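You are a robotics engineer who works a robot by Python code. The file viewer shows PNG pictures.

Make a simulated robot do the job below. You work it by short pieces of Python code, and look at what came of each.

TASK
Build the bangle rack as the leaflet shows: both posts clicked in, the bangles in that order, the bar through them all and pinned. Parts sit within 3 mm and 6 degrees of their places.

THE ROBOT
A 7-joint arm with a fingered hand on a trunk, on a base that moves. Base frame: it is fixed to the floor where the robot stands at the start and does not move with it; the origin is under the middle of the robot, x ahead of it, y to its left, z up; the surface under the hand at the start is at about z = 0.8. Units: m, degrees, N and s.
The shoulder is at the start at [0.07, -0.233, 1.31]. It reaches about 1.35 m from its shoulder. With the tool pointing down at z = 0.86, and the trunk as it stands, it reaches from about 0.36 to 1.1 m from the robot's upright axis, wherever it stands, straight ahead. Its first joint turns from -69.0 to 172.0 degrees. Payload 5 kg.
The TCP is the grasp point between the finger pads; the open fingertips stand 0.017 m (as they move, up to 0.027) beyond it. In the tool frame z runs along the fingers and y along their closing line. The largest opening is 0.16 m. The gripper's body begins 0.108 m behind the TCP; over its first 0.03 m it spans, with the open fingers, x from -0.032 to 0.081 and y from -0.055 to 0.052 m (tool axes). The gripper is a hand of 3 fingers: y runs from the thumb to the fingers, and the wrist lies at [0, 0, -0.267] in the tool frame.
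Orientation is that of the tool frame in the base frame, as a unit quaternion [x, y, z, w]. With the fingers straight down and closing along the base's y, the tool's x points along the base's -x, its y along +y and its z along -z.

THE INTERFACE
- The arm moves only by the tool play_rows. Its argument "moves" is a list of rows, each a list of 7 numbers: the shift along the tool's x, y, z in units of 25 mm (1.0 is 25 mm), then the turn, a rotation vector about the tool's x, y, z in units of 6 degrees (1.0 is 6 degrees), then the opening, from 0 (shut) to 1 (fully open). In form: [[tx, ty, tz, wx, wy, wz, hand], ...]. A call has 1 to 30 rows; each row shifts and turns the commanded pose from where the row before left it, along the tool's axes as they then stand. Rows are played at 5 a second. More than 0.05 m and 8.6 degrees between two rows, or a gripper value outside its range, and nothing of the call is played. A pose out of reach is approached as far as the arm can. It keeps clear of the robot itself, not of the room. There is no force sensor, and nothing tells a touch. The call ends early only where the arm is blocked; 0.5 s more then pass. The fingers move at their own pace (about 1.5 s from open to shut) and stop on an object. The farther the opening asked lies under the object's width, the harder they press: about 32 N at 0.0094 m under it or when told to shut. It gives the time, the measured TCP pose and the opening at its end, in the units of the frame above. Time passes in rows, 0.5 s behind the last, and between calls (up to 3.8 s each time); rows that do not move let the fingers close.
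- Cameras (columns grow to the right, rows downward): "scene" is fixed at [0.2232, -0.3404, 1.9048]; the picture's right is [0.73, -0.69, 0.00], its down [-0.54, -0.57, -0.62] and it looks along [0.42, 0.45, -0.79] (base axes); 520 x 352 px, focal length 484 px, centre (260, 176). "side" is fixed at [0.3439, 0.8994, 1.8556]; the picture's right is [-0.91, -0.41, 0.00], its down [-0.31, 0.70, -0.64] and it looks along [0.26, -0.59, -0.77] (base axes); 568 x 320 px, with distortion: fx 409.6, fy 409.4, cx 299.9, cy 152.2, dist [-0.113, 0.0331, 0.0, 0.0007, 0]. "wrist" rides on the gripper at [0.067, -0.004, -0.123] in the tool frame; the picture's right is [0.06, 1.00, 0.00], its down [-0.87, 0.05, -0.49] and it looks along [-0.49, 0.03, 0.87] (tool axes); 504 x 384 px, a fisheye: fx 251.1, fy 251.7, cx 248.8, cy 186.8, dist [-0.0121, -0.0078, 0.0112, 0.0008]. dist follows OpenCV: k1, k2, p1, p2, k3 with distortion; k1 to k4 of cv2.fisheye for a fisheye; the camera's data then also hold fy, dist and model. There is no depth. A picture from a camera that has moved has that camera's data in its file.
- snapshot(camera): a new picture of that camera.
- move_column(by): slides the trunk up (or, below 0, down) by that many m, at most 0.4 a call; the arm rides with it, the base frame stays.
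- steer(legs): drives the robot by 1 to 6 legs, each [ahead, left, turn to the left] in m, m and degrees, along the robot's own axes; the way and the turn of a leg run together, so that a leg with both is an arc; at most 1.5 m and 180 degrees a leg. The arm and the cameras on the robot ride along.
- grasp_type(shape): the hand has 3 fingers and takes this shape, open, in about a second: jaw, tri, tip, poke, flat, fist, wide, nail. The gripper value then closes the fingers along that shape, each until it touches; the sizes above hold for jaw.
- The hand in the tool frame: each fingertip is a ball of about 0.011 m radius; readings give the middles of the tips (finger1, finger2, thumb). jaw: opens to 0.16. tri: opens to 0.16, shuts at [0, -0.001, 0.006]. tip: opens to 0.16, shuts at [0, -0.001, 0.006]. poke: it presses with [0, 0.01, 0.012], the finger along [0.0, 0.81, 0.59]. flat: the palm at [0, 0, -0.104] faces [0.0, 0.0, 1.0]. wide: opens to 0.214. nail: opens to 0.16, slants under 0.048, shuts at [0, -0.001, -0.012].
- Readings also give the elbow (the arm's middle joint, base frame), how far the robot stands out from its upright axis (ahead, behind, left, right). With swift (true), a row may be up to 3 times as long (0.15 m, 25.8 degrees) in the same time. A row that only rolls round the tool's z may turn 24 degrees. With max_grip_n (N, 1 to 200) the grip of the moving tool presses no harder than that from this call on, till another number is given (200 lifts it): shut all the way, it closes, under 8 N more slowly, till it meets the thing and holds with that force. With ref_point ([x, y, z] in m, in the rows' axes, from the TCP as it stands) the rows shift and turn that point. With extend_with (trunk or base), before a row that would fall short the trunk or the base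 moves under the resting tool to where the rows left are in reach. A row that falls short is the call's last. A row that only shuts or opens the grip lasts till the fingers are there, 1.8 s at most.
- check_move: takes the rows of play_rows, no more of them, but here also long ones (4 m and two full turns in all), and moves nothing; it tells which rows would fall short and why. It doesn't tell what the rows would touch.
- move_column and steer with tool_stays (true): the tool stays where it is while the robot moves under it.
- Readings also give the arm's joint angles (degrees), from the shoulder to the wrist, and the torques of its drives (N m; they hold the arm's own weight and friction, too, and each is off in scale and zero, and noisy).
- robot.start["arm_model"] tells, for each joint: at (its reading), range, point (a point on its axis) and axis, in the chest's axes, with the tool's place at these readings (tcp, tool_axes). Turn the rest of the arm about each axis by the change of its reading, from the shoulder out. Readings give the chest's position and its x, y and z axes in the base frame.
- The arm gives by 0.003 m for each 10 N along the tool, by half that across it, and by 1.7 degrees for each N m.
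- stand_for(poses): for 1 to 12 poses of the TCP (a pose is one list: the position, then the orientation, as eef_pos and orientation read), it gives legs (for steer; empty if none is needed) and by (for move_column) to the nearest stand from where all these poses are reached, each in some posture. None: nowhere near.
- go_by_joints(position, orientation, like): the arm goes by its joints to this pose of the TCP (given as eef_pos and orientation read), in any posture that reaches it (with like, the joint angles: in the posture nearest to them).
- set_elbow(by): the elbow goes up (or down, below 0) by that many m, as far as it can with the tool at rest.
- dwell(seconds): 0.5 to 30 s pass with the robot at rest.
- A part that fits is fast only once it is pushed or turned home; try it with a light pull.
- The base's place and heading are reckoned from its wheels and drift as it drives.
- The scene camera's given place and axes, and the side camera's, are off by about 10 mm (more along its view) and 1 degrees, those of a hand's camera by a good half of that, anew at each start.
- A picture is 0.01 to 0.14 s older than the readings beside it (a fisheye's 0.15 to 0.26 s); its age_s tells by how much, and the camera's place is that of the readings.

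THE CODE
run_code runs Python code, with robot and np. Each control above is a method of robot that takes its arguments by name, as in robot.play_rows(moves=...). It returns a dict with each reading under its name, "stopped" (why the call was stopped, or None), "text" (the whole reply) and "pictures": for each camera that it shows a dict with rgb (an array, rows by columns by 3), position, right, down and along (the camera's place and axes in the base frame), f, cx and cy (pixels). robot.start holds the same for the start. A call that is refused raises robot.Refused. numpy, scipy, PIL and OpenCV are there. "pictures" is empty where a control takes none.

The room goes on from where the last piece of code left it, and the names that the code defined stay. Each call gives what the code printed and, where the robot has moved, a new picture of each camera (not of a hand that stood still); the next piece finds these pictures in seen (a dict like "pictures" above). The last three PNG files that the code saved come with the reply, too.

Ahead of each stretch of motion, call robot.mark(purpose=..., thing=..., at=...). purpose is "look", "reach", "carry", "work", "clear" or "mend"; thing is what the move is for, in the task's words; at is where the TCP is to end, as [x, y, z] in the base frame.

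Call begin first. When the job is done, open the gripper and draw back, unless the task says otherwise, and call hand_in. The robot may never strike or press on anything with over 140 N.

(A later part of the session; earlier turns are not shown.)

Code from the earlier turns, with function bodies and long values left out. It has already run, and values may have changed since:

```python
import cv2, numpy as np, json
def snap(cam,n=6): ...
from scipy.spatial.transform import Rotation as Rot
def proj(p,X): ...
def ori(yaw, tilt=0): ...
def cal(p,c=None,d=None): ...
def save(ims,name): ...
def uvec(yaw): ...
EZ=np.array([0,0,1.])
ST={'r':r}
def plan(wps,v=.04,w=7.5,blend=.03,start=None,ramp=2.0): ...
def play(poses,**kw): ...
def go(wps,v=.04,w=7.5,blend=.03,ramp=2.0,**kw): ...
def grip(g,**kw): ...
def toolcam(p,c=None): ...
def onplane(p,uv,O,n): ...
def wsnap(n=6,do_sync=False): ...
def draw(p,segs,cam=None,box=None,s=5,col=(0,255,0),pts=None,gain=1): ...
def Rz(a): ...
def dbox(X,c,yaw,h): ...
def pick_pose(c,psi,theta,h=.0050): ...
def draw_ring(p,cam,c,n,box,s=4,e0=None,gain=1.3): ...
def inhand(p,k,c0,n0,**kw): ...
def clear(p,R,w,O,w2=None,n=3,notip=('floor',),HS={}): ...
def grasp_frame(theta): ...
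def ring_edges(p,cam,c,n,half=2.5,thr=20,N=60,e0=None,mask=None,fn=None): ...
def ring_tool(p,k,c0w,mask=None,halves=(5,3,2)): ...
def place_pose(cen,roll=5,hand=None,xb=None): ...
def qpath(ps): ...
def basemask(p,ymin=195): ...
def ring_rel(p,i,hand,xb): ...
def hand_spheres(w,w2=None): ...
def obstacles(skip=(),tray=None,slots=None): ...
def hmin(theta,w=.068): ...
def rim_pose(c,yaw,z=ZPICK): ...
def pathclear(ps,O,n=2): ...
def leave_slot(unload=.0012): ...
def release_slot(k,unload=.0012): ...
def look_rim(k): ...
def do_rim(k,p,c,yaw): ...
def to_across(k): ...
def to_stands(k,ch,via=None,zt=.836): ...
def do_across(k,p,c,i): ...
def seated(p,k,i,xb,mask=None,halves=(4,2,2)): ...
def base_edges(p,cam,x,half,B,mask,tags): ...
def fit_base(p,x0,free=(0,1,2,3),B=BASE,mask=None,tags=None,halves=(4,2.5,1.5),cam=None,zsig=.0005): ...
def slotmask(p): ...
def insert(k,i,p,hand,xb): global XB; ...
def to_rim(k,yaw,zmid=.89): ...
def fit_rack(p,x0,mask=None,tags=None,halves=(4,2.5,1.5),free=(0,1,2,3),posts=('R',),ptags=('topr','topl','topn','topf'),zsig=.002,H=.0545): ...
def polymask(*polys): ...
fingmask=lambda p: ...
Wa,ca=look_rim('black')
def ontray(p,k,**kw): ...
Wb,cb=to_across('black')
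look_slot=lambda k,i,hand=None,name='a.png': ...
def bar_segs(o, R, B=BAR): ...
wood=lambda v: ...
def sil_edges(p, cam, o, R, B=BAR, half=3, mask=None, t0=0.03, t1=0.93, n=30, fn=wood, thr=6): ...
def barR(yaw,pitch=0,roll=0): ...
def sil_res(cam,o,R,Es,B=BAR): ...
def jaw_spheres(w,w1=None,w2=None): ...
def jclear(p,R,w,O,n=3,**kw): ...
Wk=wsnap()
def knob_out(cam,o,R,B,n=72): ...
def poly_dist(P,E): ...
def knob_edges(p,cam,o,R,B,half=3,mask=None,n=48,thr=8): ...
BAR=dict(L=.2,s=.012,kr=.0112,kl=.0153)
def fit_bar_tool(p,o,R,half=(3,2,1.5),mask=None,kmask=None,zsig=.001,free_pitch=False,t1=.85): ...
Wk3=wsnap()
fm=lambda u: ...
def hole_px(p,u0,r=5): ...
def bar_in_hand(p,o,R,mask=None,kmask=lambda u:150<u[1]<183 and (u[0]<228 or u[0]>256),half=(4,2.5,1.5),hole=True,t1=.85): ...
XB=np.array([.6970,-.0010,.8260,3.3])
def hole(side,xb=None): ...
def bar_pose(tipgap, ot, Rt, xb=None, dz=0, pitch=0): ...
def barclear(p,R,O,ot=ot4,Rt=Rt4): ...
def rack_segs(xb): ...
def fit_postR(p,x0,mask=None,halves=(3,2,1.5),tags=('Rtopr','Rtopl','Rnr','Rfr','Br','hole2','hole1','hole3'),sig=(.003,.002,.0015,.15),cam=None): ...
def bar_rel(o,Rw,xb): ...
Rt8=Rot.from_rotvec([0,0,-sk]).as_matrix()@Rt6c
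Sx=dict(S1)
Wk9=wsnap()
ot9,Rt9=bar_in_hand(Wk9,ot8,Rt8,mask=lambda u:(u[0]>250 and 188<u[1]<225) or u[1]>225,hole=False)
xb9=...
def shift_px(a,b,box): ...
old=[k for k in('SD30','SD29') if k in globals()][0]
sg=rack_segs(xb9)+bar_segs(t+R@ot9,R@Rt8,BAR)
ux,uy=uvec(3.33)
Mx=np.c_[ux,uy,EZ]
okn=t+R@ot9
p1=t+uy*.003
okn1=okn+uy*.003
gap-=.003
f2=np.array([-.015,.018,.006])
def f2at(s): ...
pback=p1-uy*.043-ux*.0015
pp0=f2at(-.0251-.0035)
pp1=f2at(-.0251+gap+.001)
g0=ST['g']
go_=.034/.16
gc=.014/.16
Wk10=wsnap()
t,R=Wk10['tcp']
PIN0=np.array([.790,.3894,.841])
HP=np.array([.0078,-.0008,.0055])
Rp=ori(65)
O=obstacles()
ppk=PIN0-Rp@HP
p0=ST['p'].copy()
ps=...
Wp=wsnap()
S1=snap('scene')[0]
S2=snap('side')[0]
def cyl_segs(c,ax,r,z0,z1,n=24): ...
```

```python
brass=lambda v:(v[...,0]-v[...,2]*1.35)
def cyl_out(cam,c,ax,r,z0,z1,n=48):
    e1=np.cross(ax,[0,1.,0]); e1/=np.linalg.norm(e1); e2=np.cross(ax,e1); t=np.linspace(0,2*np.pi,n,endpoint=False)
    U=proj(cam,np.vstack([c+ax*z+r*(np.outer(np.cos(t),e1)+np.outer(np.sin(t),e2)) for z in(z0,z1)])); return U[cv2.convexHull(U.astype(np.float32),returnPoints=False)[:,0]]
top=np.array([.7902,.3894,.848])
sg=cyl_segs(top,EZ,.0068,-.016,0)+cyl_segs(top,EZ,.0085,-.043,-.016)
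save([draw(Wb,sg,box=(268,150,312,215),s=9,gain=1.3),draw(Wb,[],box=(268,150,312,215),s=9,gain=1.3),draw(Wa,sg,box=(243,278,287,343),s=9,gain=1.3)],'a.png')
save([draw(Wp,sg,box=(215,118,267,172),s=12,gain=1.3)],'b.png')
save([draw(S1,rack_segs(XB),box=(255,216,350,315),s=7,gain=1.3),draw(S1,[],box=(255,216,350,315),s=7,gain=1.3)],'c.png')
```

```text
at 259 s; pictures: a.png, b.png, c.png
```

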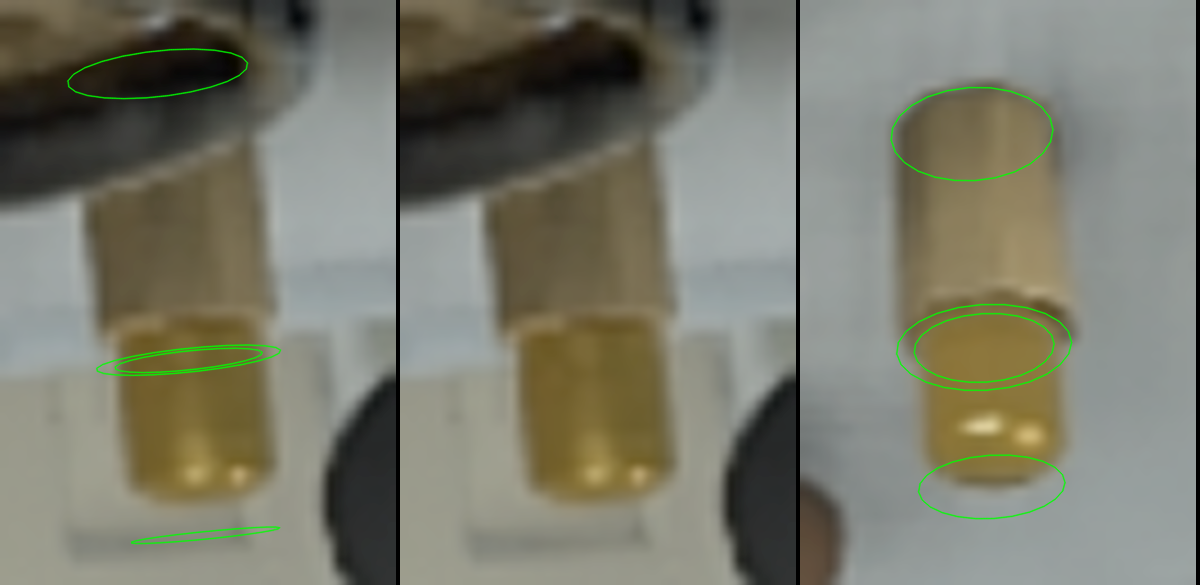

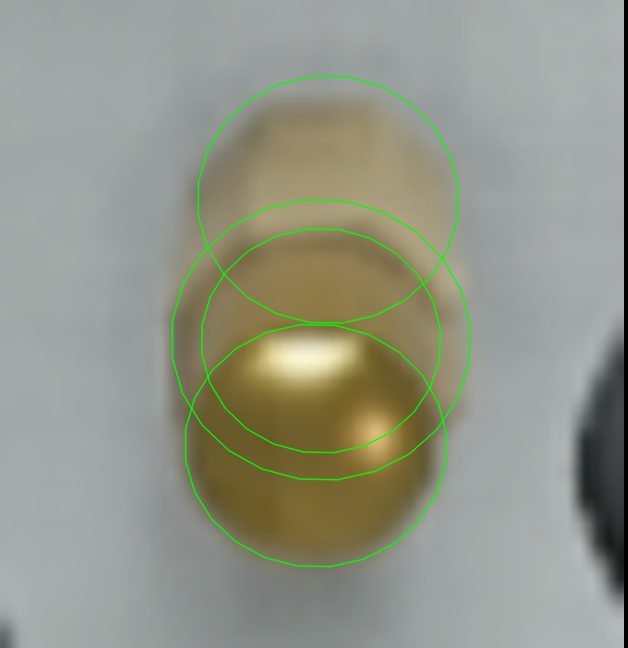

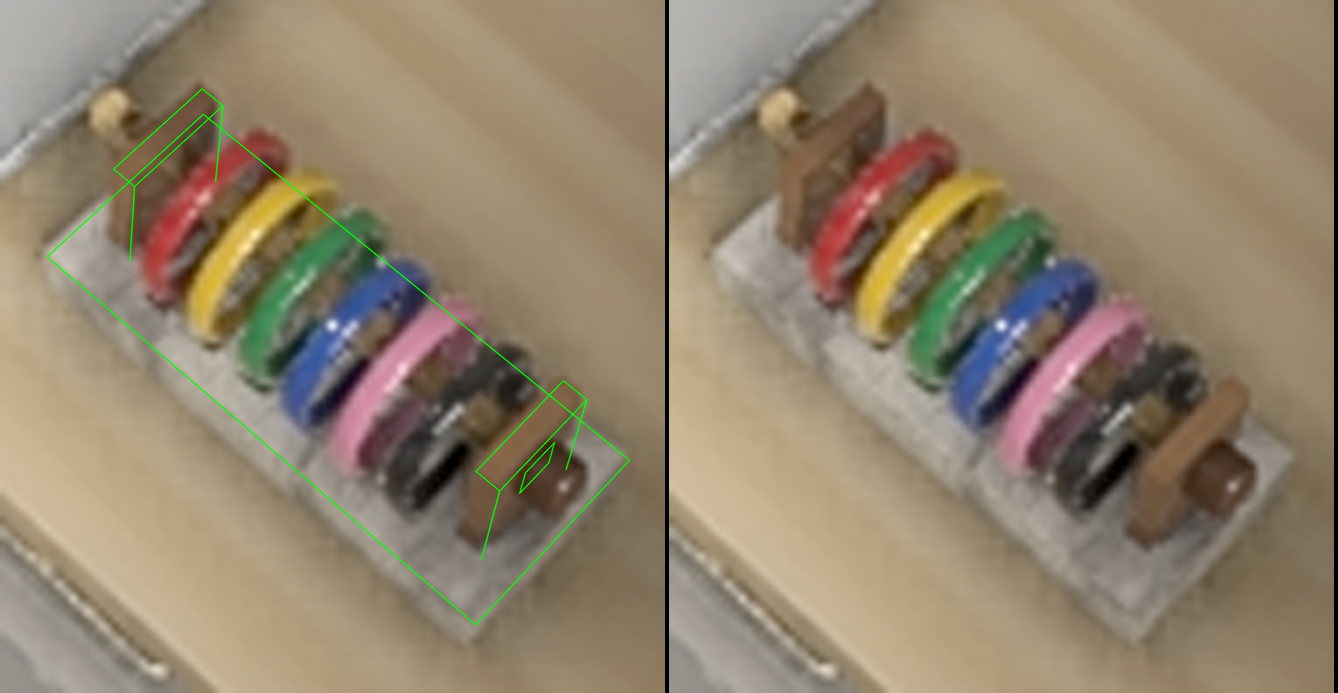

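```python
c=cal(Wp); Xtop=onplane(c,(215+313/12-.5,118+443/12-.5),[0,0,.8445],EZ)[0]; print(Xtop)
Xb=onplane(c,(215+320/12-.5,118+345/12-.5),[0,0,.829],EZ)[0]; print('head foot',Xb)
HP=np.array([.0075,-.0004,.0055]); PINC=np.r_[(Xtop[:2]*.7+Xb[:2]*.3),.8388]
ST['p'],ST['R']=Wp['tcp'][0].copy(),Wp['tcp'][1].copy(); Rp=ST['R']; ppk=PINC-Rp@HP; print((ppk-ST['p'])*1000)
j0=ST['r']['joint torques'][0]
robot.mark(purpose='reach',thing='pin',at=ppk.tolist())
go([(ppk+EZ*.014,None,None,.01),(ppk,None,None,.007)],blend=.004)
print('torque change',ST['r']['joint torques'][0]-j0)
Wp2=wsnap(); t,R=Wp2['tcp']; tc=toolcam(Wp2); print('expected in tool',R.T@(PINC-t)*1000)
sg=cyl_segs(HP,np.array([0,0,-1.]),.007,-.0098,.0057)
save([draw(Wp2,sg,cam=tc,box=(195,125,295,205),s=7,gain=1.3),draw(Wp2,[],box=(195,125,295,205),s=7,gain=1.3)],'a.png')
```

```text
[0.7908 0.3904 0.8445]
head foot [0.7908 0.3905 0.829 ]
[ -0.1787   0.8692 -25.821 ]
t 260.5 tcp [0.7933 0.3962 0.8433] err mm [-0.3 -1.2 -1. ] deg [-0.09 -0.   -0.32] w 0.0243 stop None
   q [97.6, 0.9, -114.8, 79.8, -67.1, 11.5, 14.5] tq [59.33, 3.18, 10.26, 0.63, -0.13, -0.51, 0.02] tips [[0.0146, 0.0234, 0.0072], [-0.0149, 0.0227, 0.0055], [-0.0005, -0.0238, 0.0052]] chest z 1.3021
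torque change 0.39000000000000057
  cam-tcp [0.7927 0.3963 0.8426] err [-0.9 -1.2 -1.6] [0.05 0.03 0.03]
expected in tool [ 6.0773 -0.7512  3.8525]
at 261 s; pictures: scene, wrist, side, a.png
```

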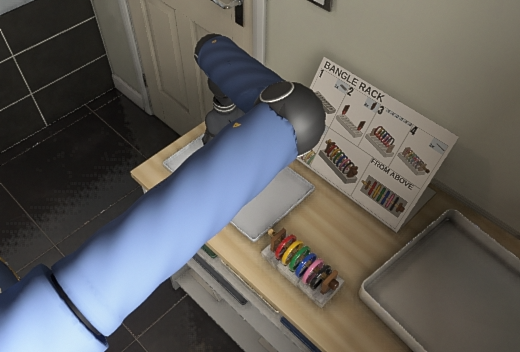

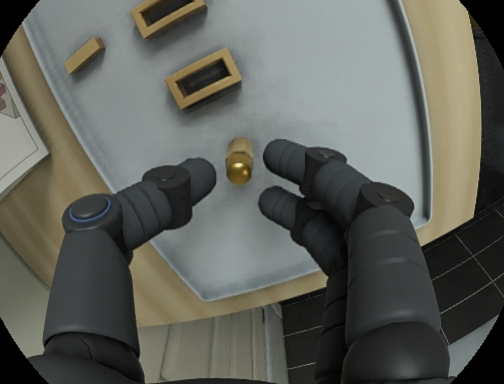

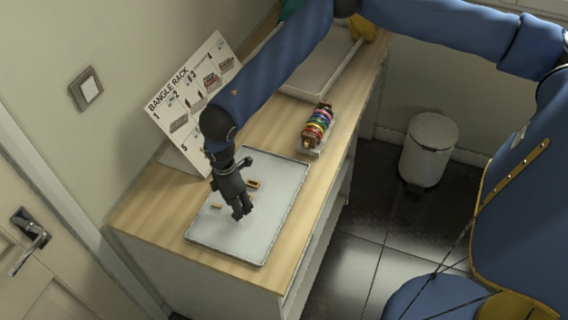

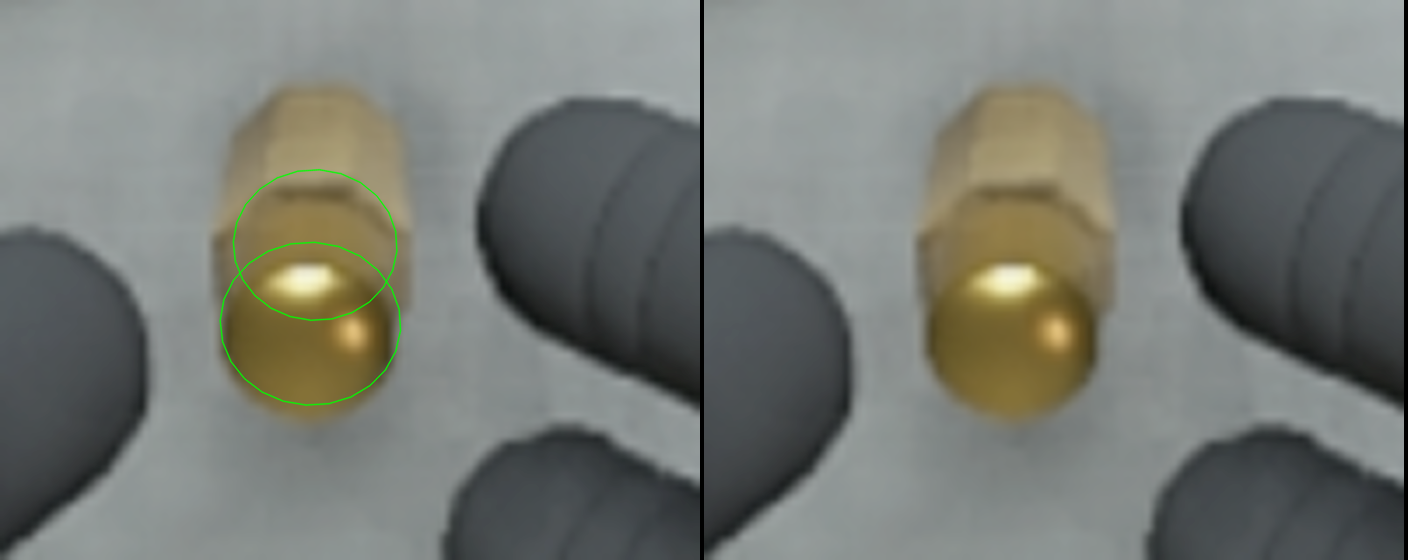

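```python
grip(.001/.16,max_grip_n=8)
Wp3=wsnap(2)
save([draw(Wp3,sg,cam=tc,box=(195,125,295,205),s=7,gain=1.3),draw(Wp3,[],box=(195,125,295,205),s=7,gain=1.3)],'a.png')
T=np.array(ST['r']['fingertips']); dd=np.linalg.norm(T[0]-T[2]); print('thumb to finger',dd)
assert .028<dd<.037
p0=ST['p'].copy(); robot.mark(purpose='carry',thing='pin',at=(p0+EZ*.036).tolist())
play([(p0+EZ*z/1000,ST['R'],ST['g']) for z in(2,6,13,21,29,36)])
Wp4=wsnap(); S2=snap('side')[0]
save([draw(Wp4,sg,cam=tc,box=(195,105,295,205),s=7,gain=1.3),draw(Wp4,[],box=(195,105,295,205),s=7,gain=1.3)],'b.png')
save([draw(S2,[],box=(215,180,265,230),s=12,gain=1.3)],'c.png')
```

```text
t 261.8 tcp [0.7935 0.3961 0.8436] err mm [-0.1 -1.3 -0.7] deg [-0.09 -0.   -0.32] w 0.0025 stop None
   q [97.6, 1.0, -114.8, 79.8, -67.1, 11.5, 14.5] tq [59.24, 3.13, 10.11, 1.07, -0.22, -0.52, 0.03] tips [[0.0148, 0.0125, 0.0062], [-0.0154, 0.0092, 0.0059], [0.0003, -0.016, 0.0052]] chest z 1.302
  cam-tcp [0.7928 0.3962 0.8431] err [-0.8 -1.2 -1.2] [0.06 0.02 0.03]
thumb to finger 0.03199218654609278
t 263.5 tcp [0.7944 0.3977 0.8794] err mm [ 0.8  0.3 -0.9] deg [-0.03 -0.1  -0.32] w 0.0015 stop None
   q [99.7, 1.5, -113.2, 80.9, -68.9, 12.9, 14.7] tq [58.71, 3.3, 10.46, -0.15, -0.15, -0.42, -0.04] tips [[0.0159, 0.013, 0.0074], [-0.0153, 0.0046, 0.004], [-0.0001, -0.0136, 0.0052]] chest z 1.3021
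  cam-tcp [0.794  0.3974 0.88  ] err [ 0.5 -0.  -0.2] [ 0.04  0.   -0.09]
at 264 s; pictures: scene, wrist, side, a.png, b.png, c.png
```

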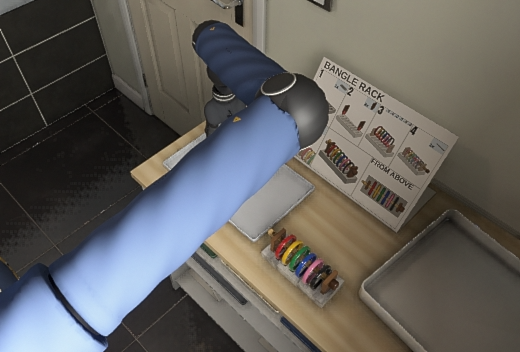

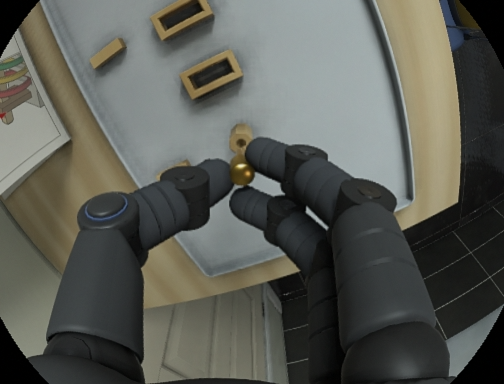

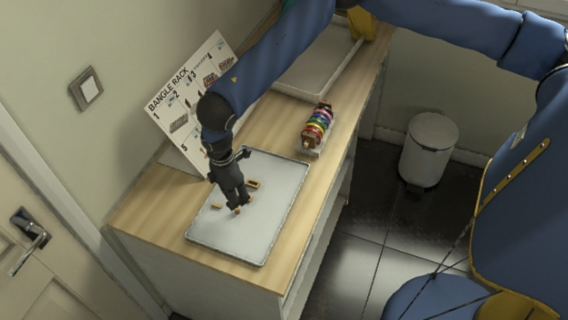

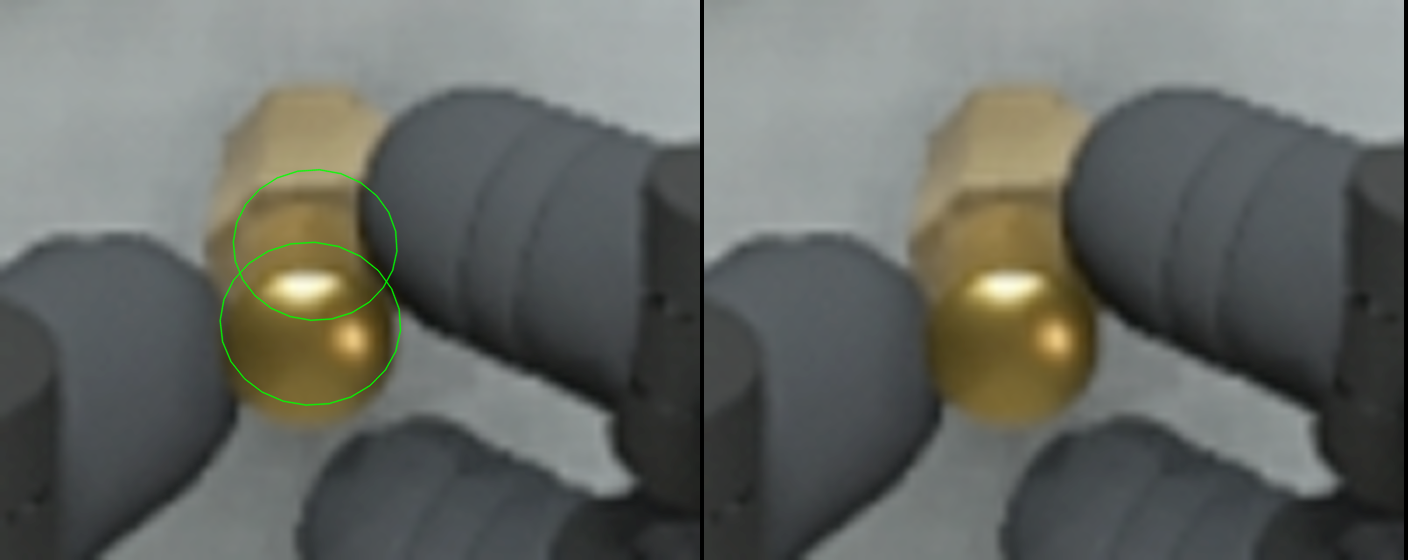

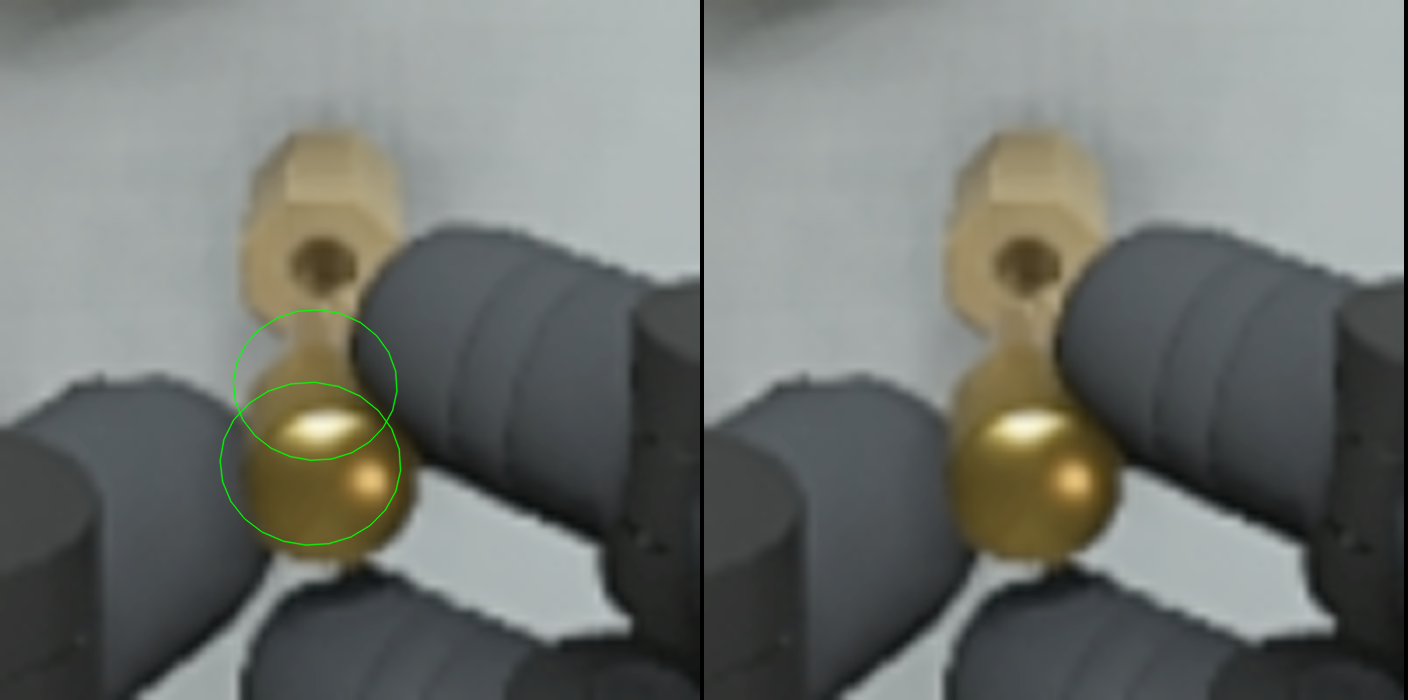

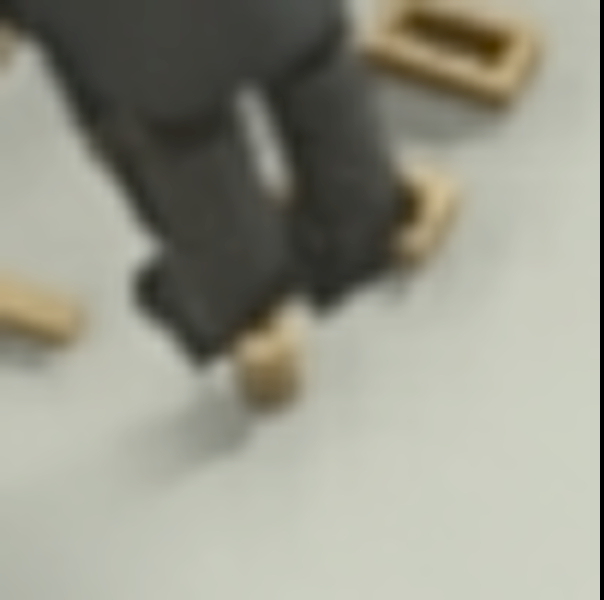

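```python
PIN=dict(r=.007,h=.016,rs=.0025,L=.020)
def pin_model(cam,c,ax,P=PIN):
    # c = middle of the head's top, ax points down the shaft
    return cyl_out(cam,c,ax,P['r'],.0015,P['h']),cyl_out(cam,c,ax,P['rs'],P['h'],P['h']+P['L'])
def draw_poly(im,P,box,s,col=(0,255,0)):
    cv2.polylines(im,[np.round(((P-box[:2]+.5)*s-.5)*16).astype(np.int32)],True,col,1,cv2.LINE_AA,4); return im
ctop=onplane(tc,(195+330/7-.5,105+486/7-.5),[0,0,-.0012],EZ)[0]-[0,0,.0015]; print(ctop*1000)
ax=np.array([0.0,-.058,1.]); ax/=np.linalg.norm(ax)
box=np.array((220,135,265,192)); im=draw(Wp4,[],box=tuple(box),s=14,gain=1.2)
for P in pin_model(tc,ctop,ax): draw_poly(im,P,box,14)
save([im,draw(Wp4,[],box=tuple(box),s=14,gain=1.2)],'c.png')
XB=np.array([.6974,.0003,.826,3.3]); ux,uy=uvec(XB[3]); Mx=np.c_[ux,uy,EZ]
HOLE=XB[:3]+uy*.0975+EZ*.0423
ST['p'],ST['R']=Wp4['tcp'][0].copy(),Wp4['tcp'][1].copy(); R=ST['R']
Rh=Rot.from_rotvec(np.cross(R@ax,-EZ)).as_matrix()@R; tipt=ctop+ax*.036
ph=HOLE+EZ*.012-Rh@tipt; print(ph)
O=obstacles(); ps=plan([(ST['p']+[-.004,-.01,.02],None,None,.02),(ph+uy*.03+EZ*.012,Rh,None,.04),(ph,None,None,.012)],blend=.02)
print(len(ps),min(jclear(p_,R_,.003,O,1)[0] for p_,R_,g in ps))
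robot.mark(purpose='carry',thing='pin',at=ph.tolist()); play(ps)
Wp5=wsnap(); S1=snap('scene')[0]; S2=snap('side')[0]; t,R=Wp5['tcp']
box=np.array((205,110,280,195)); im=draw(Wp5,rack_segs(XB)+cyl_segs(HOLE,EZ,.0033,0,0),box=tuple(box),s=9,gain=1.2)
for P in pin_model(tc,ctop,ax): draw_poly(im,P,box,9,(0,200,255))
save([im,draw(Wp5,[],box=tuple(box),s=9,gain=1.2)],'a.png')
save([draw(S2,[],box=(285,110,330,160),s=12,gain=1.3),draw(S1,[],box=(250,205,300,255),s=12,gain=1.3)],'b.png')
```

```text
[ 6.3237  1.2045 -2.7   ]
[0.6954 0.1029 0.9135]
13 (17.4, 'postL', 'thtip')
t 266.4 tcp [0.6927 0.1029 0.9126] err mm [-2.7 -0.  -0.9] deg [ 0.13  0.14 -0.14] w 0.0013 stop None
   q [105.4, 33.1, -115.7, 111.1, -68.8, 9.0, 11.2] tq [52.36, -2.94, 10.65, 2.22, -0.14, -0.37, -0.02] tips [[0.0159, 0.013, 0.0074], [-0.0153, 0.0046, 0.004], [-0.0001, -0.0136, 0.0052]] chest z 1.3064
  cam-tcp [0.6935 0.1028 0.9126] err [-1.9 -0.1 -1. ] [0.15 0.1  0.09]
at 266 s; pictures: scene, wrist, side, c.png, a.png, b.png
```

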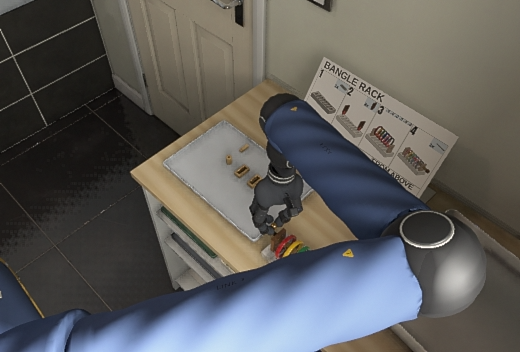

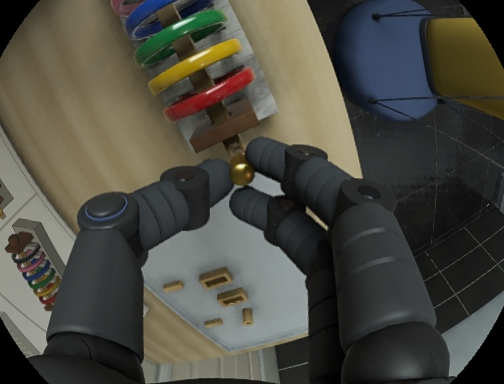

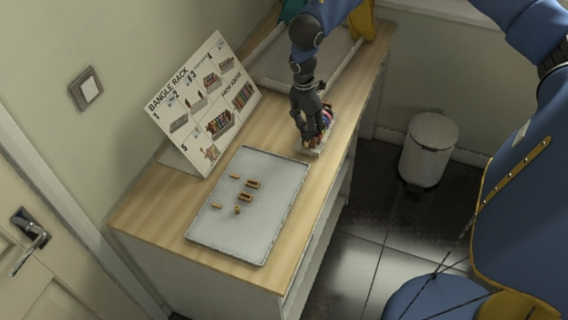

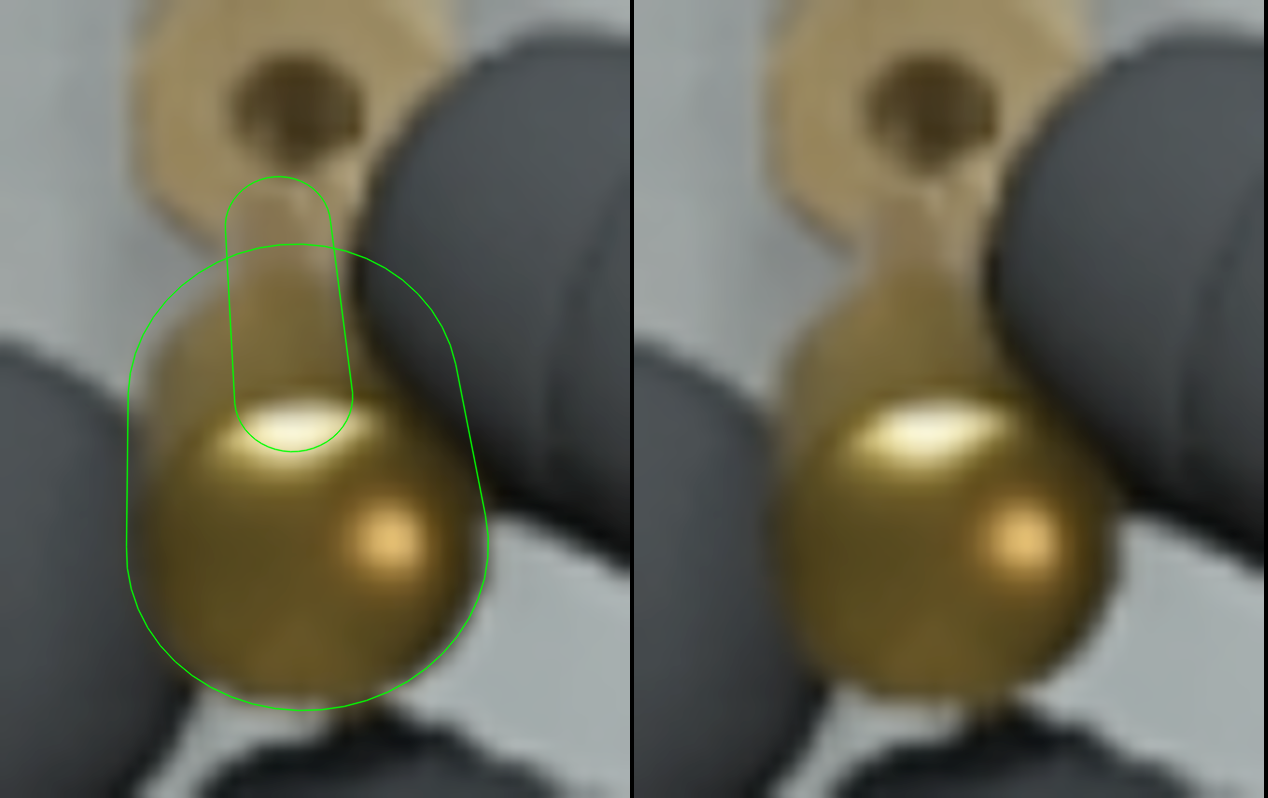

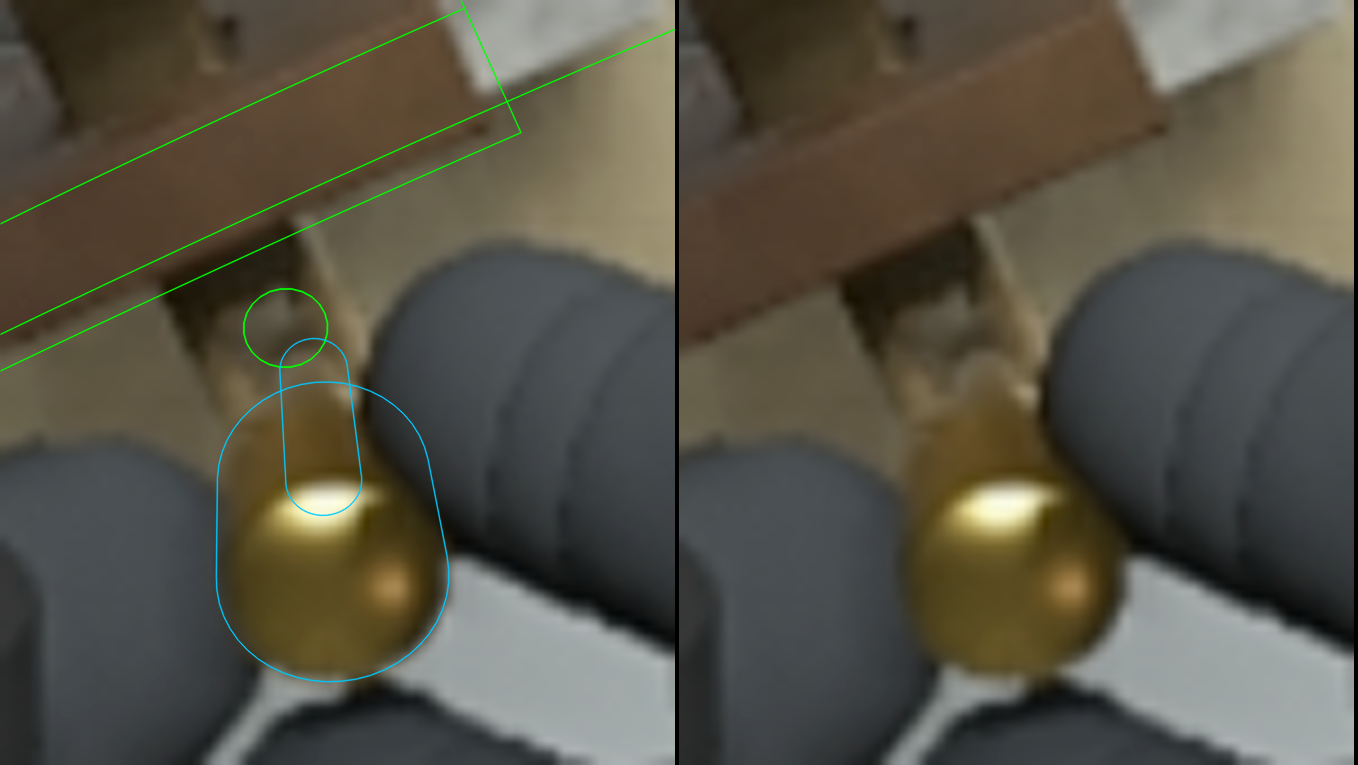

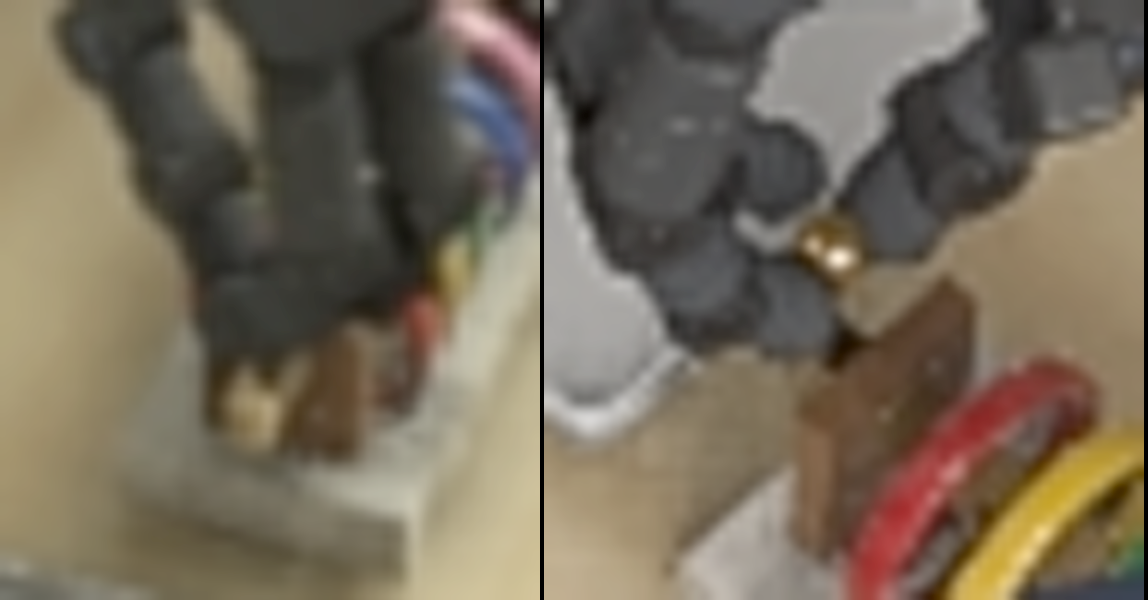

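```python
Wp6=wsnap(12); t,R=Wp6['tcp']; c=cal(Wp6)
def enh(p,box,s,lo,hi):
    x0,y0,x1,y1=box; im=cv2.resize(p['rgb'][y0:y1,x0:x1].astype(np.float32),None,fx=s,fy=s,interpolation=cv2.INTER_LANCZOS4); return np.clip((im-lo)/(hi-lo)*255,0,255).astype(np.uint8)
xb,e,m=fit_rack(Wp6,XB,posts=('L',),tags=lambda t:t[0]=='B',mask=lambda u:u[1]>157 or (u[0]>243 and u[1]>134),halves=(4,2.5,1.5),zsig=.001); print(xb,e,m)
box=(218,130,256,168); a=enh(Wp6,box,18,20,140); b=a.copy()
ux,uy=uvec(xb[3]); Hc=xb[:3]+uy*.0975+EZ*.0423
for P in(proj(c,np.array([Hc+ux*i*.0035+uy*j*.0035 for i,j in((-1,-1),(1,-1),(1,1),(-1,1))])),proj(c,np.array([Hc+ux*i*.006+uy*j for i,j in((-1,-.011),(1,-.011),(1,.013),(-1,.013))]))): draw_poly(b,P,np.array(box),18)
for P in pin_model(tc,ctop,ax): draw_poly(b,P,np.array(box),18,(0,200,255))
save([a,b],'a.png')
save([draw(Wp6,fit_rack.segs,box=(140,40,300,170),s=5,pts=np.vstack([e[2] for e in fit_rack.E]),gain=1.2)],'b.png')
save([enh(Wk3,(248,326,270,348),24,20,220),enh(Wk,(218,306,240,328),24,20,230)],'c.png')
```

```text
cam-tcp [0.6935 0.1028 0.9126] err [-1.9 -0.1 -1. ] [0.15 0.1  0.09]
{'Bf': (15, 0.13), 'Bl': (5, -0.2), 'Bn': (24, 0.06), 'Ltopr': (5, 0.07), 'Ltopl': (11, -0.33), 'Ltopn': (4, 0.15), 'Ltopf': (5, -0.32)}
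[ 0.6988 -0.0011  0.827   3.2276] 0.15 70
at 266 s; pictures: a.png, b.png, c.png
```

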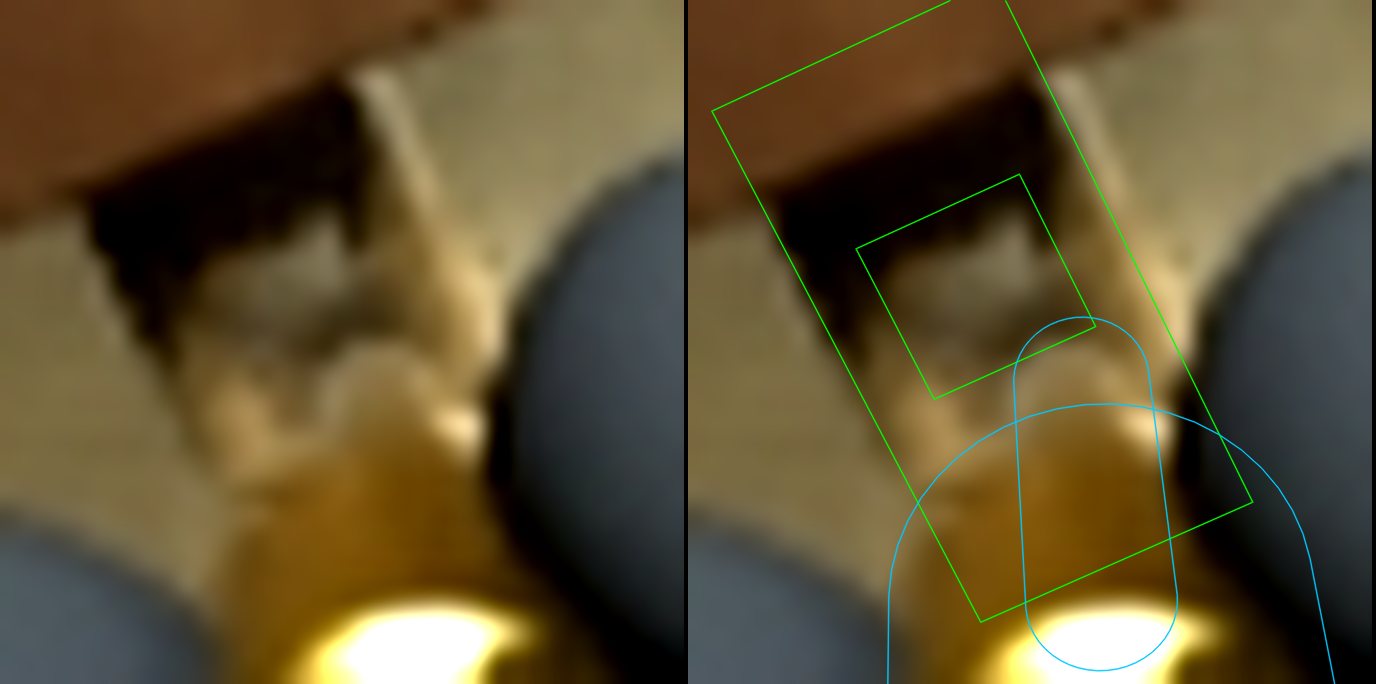

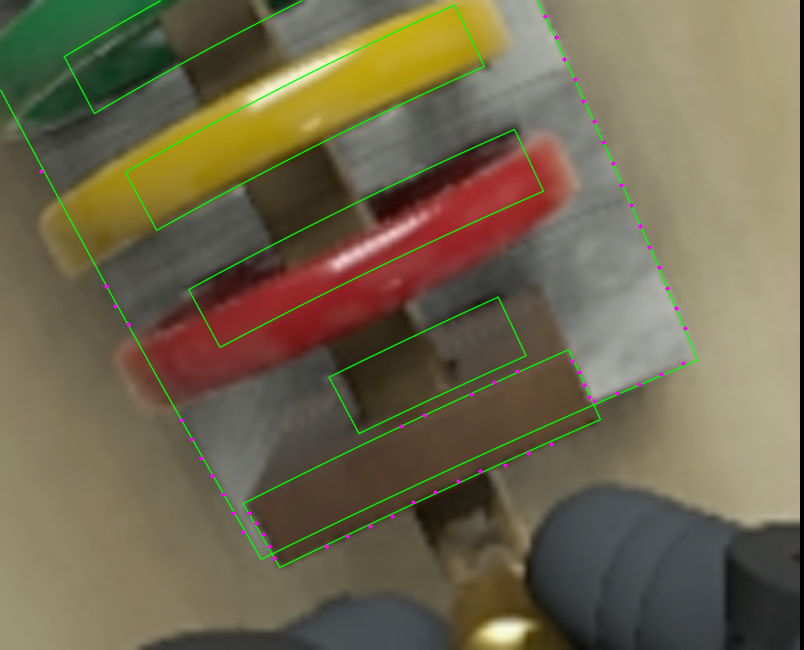

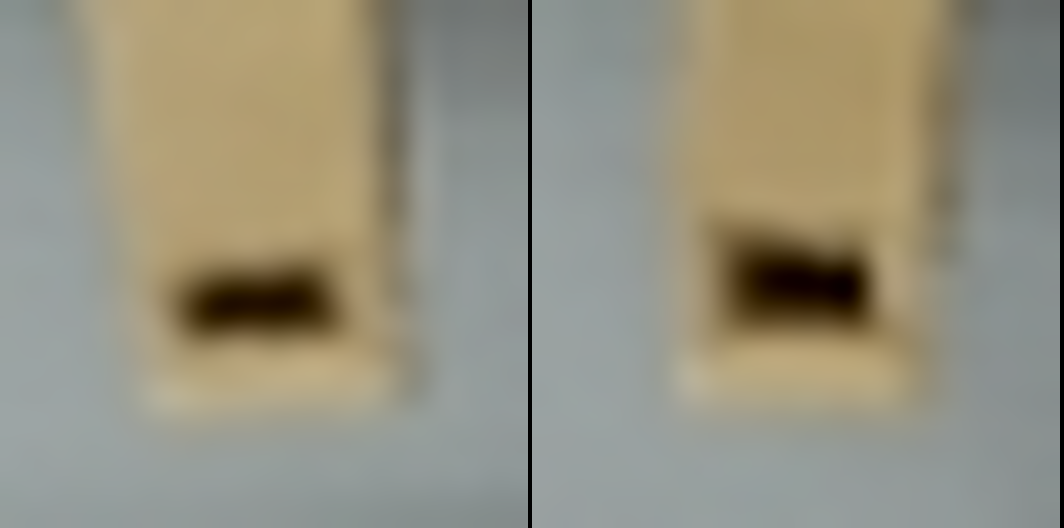

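```python
Hc=xb[:3]+uy*.0988-ux*.00035+EZ*.0423
utip=np.array([218+385/18-.5,130+405/18-.5]); tipc=onplane(tc,utip,[0,0,.0311],EZ)[0]; ax=(tipc-ctop)/np.linalg.norm(tipc-ctop); print('tip in tool',tipc*1000,'axis in room',R@ax)
Mx=np.c_[ux,uy,EZ]; e=(t+R@tipc-Hc)@Mx; print('tip ball centre from hole',e*1000)
ST['p'],ST['R']=t.copy(),R.copy()
# the arm rests about 2 mm short in x and catches up about half of that when it moves
d=-ux*(e[0]+.0009)-uy*e[1]; p1=t+d-EZ*(e[2]-.0024-.0035)
robot.mark(purpose='carry',thing='pin',at=p1.tolist())
go([(t+d-EZ*.003,None,None,.003),(p1,None,None,.003)],blend=.001,ramp=1.2)
def pin_look(name='a.png'):
    p=wsnap(10); t,R=p['tcp']; c=cal(p)
    x,e,m=fit_rack(p,xb,posts=('L',),tags=lambda t:t[0]=='B',mask=lambda u:u[1]>157 or (u[0]>243 and u[1]>134),halves=(4,2.5,1.5),zsig=.001); ux,uy=uvec(x[3]); H=x[:3]+uy*.0988-ux*.00035+EZ*.0423
    e=(t+R@tipc-H)@np.c_[ux,uy,EZ]; print(x,'tip ball centre from hole',e*1000)
    box=(218,130,262,190); a=enh(p,box,14,20,150); b=a.copy()
    for P in(proj(c,np.array([H+ux*i*.0035+uy*j*.0035 for i,j in((-1,-1),(1,-1),(1,1),(-1,1))])),proj(c,np.array([H+ux*i*.006+uy*j for i,j in((-1,-.012),(1,-.012),(1,.012),(-1,.012))]))): draw_poly(b,P,np.array(box),14)
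    for P in pin_model(tc,ctop,ax): draw_poly(b,P,np.array(box),14,(0,200,255))
    save([a,b],name); return p,x,e
Wp7,xb7,e7=pin_look()
```

```text
tip in tool [ 6.1772 -1.1269 31.1   ] axis in room [ 0.01    0.0019 -0.9999]
tip ball centre from hole [-2.6292  0.2493 12.1232]
t 267.6 tcp [0.6951 0.1031 0.9069] err mm [-0.1  0.4  0.5] deg [-0.12 -0.02 -0.22] w 0.0013 stop None
   q [105.0, 32.9, -115.9, 110.7, -68.7, 8.7, 10.9] tq [52.04, -2.37, 11.18, 2.91, -0.03, -0.43, 0.02] tips [[0.0159, 0.013, 0.0074], [-0.0153, 0.0046, 0.004], [-0.0001, -0.0136, 0.0052]] chest z 1.3064
  cam-tcp [0.6951 0.101  0.908 ] err [-0.1 -1.7  1.7] [-0.07 -0.04 -0.05]
{'Bf': (15, 0.17), 'Bl': (4, -0.32), 'Bn': (24, 0.1), 'Ltopr': (8, -0.56), 'Ltopl': (9, -0.08), 'Ltopn': (5, 0.13), 'Ltopf': (5, -0.21)}
[ 0.6984 -0.0005  0.8282  3.1902] tip ball centre from hole [-0.8151 -2.3735  6.3731]
at 268 s; pictures: scene, wrist, side, a.png
```

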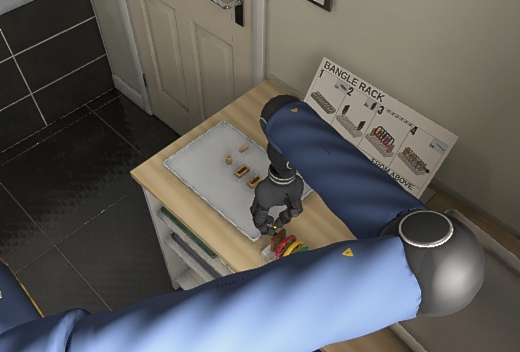

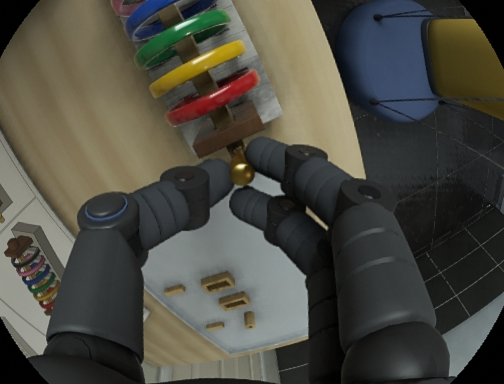

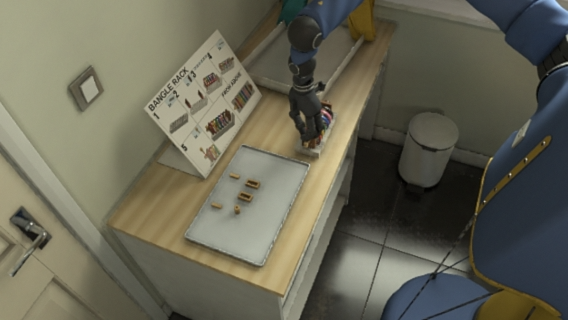

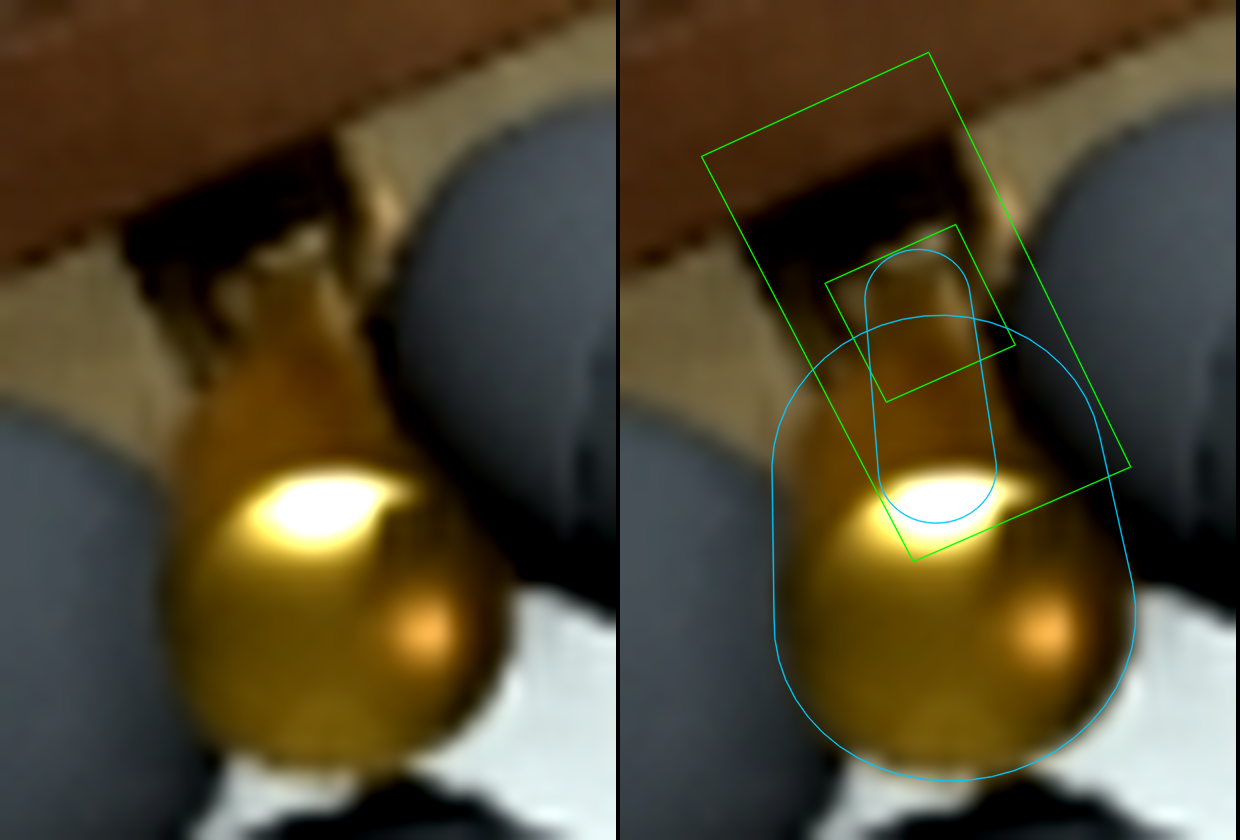

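```python
t,R=Wp7['tcp']; ST['p'],ST['R']=t.copy(),R.copy()
d=-ux*e7[0]*.8-uy*e7[1]*.9; p1=t+d-EZ*(e7[2]-.0005)
robot.mark(purpose='carry',thing='pin',at=p1.tolist())
j0=ST['r']['joint torques'][0]
play([(t+d*.7,R,ST['g']),(t+d-EZ*.001,R,ST['g']),(t+d-EZ*.003,R,ST['g']),(p1,R,ST['g'])])
print('torque change',ST['r']['joint torques'][0]-j0)
Wp8,xb8,e8=pin_look()
```

```text
t 268.7 tcp [0.6944 0.1052 0.9005] err mm [-1.3  2.1 -1.6] deg [-0.11  0.12 -0.17] w 0.0013 stop None
   q [104.5, 32.7, -115.9, 110.3, -68.5, 8.3, 10.9] tq [52.55, -1.92, 11.14, 2.89, 0.01, -0.46, -0.02] tips [[0.0148, 0.0126, 0.0067], [-0.0153, 0.0046, 0.004], [-0.0001, -0.0136, 0.0052]] chest z 1.3064
torque change 0.509999999999998
  cam-tcp [0.696  0.1052 0.9017] err [ 0.4  2.1 -0.4] [0.01 0.1  0.07]
{'Bf': (15, 0.1), 'Bl': (4, -0.39), 'Bn': (23, 0.06), 'Ltopr': (6, -1.23), 'Ltopl': (10, -0.13), 'Ltopn': (5, 0.23), 'Ltopf': (5, -0.23)}
[0.6985 0.0013 0.8264 3.1899] tip ball centre from hole [ 0.0673 -0.0517  1.9192]
at 269 s; pictures: scene, wrist, side, a.png
```

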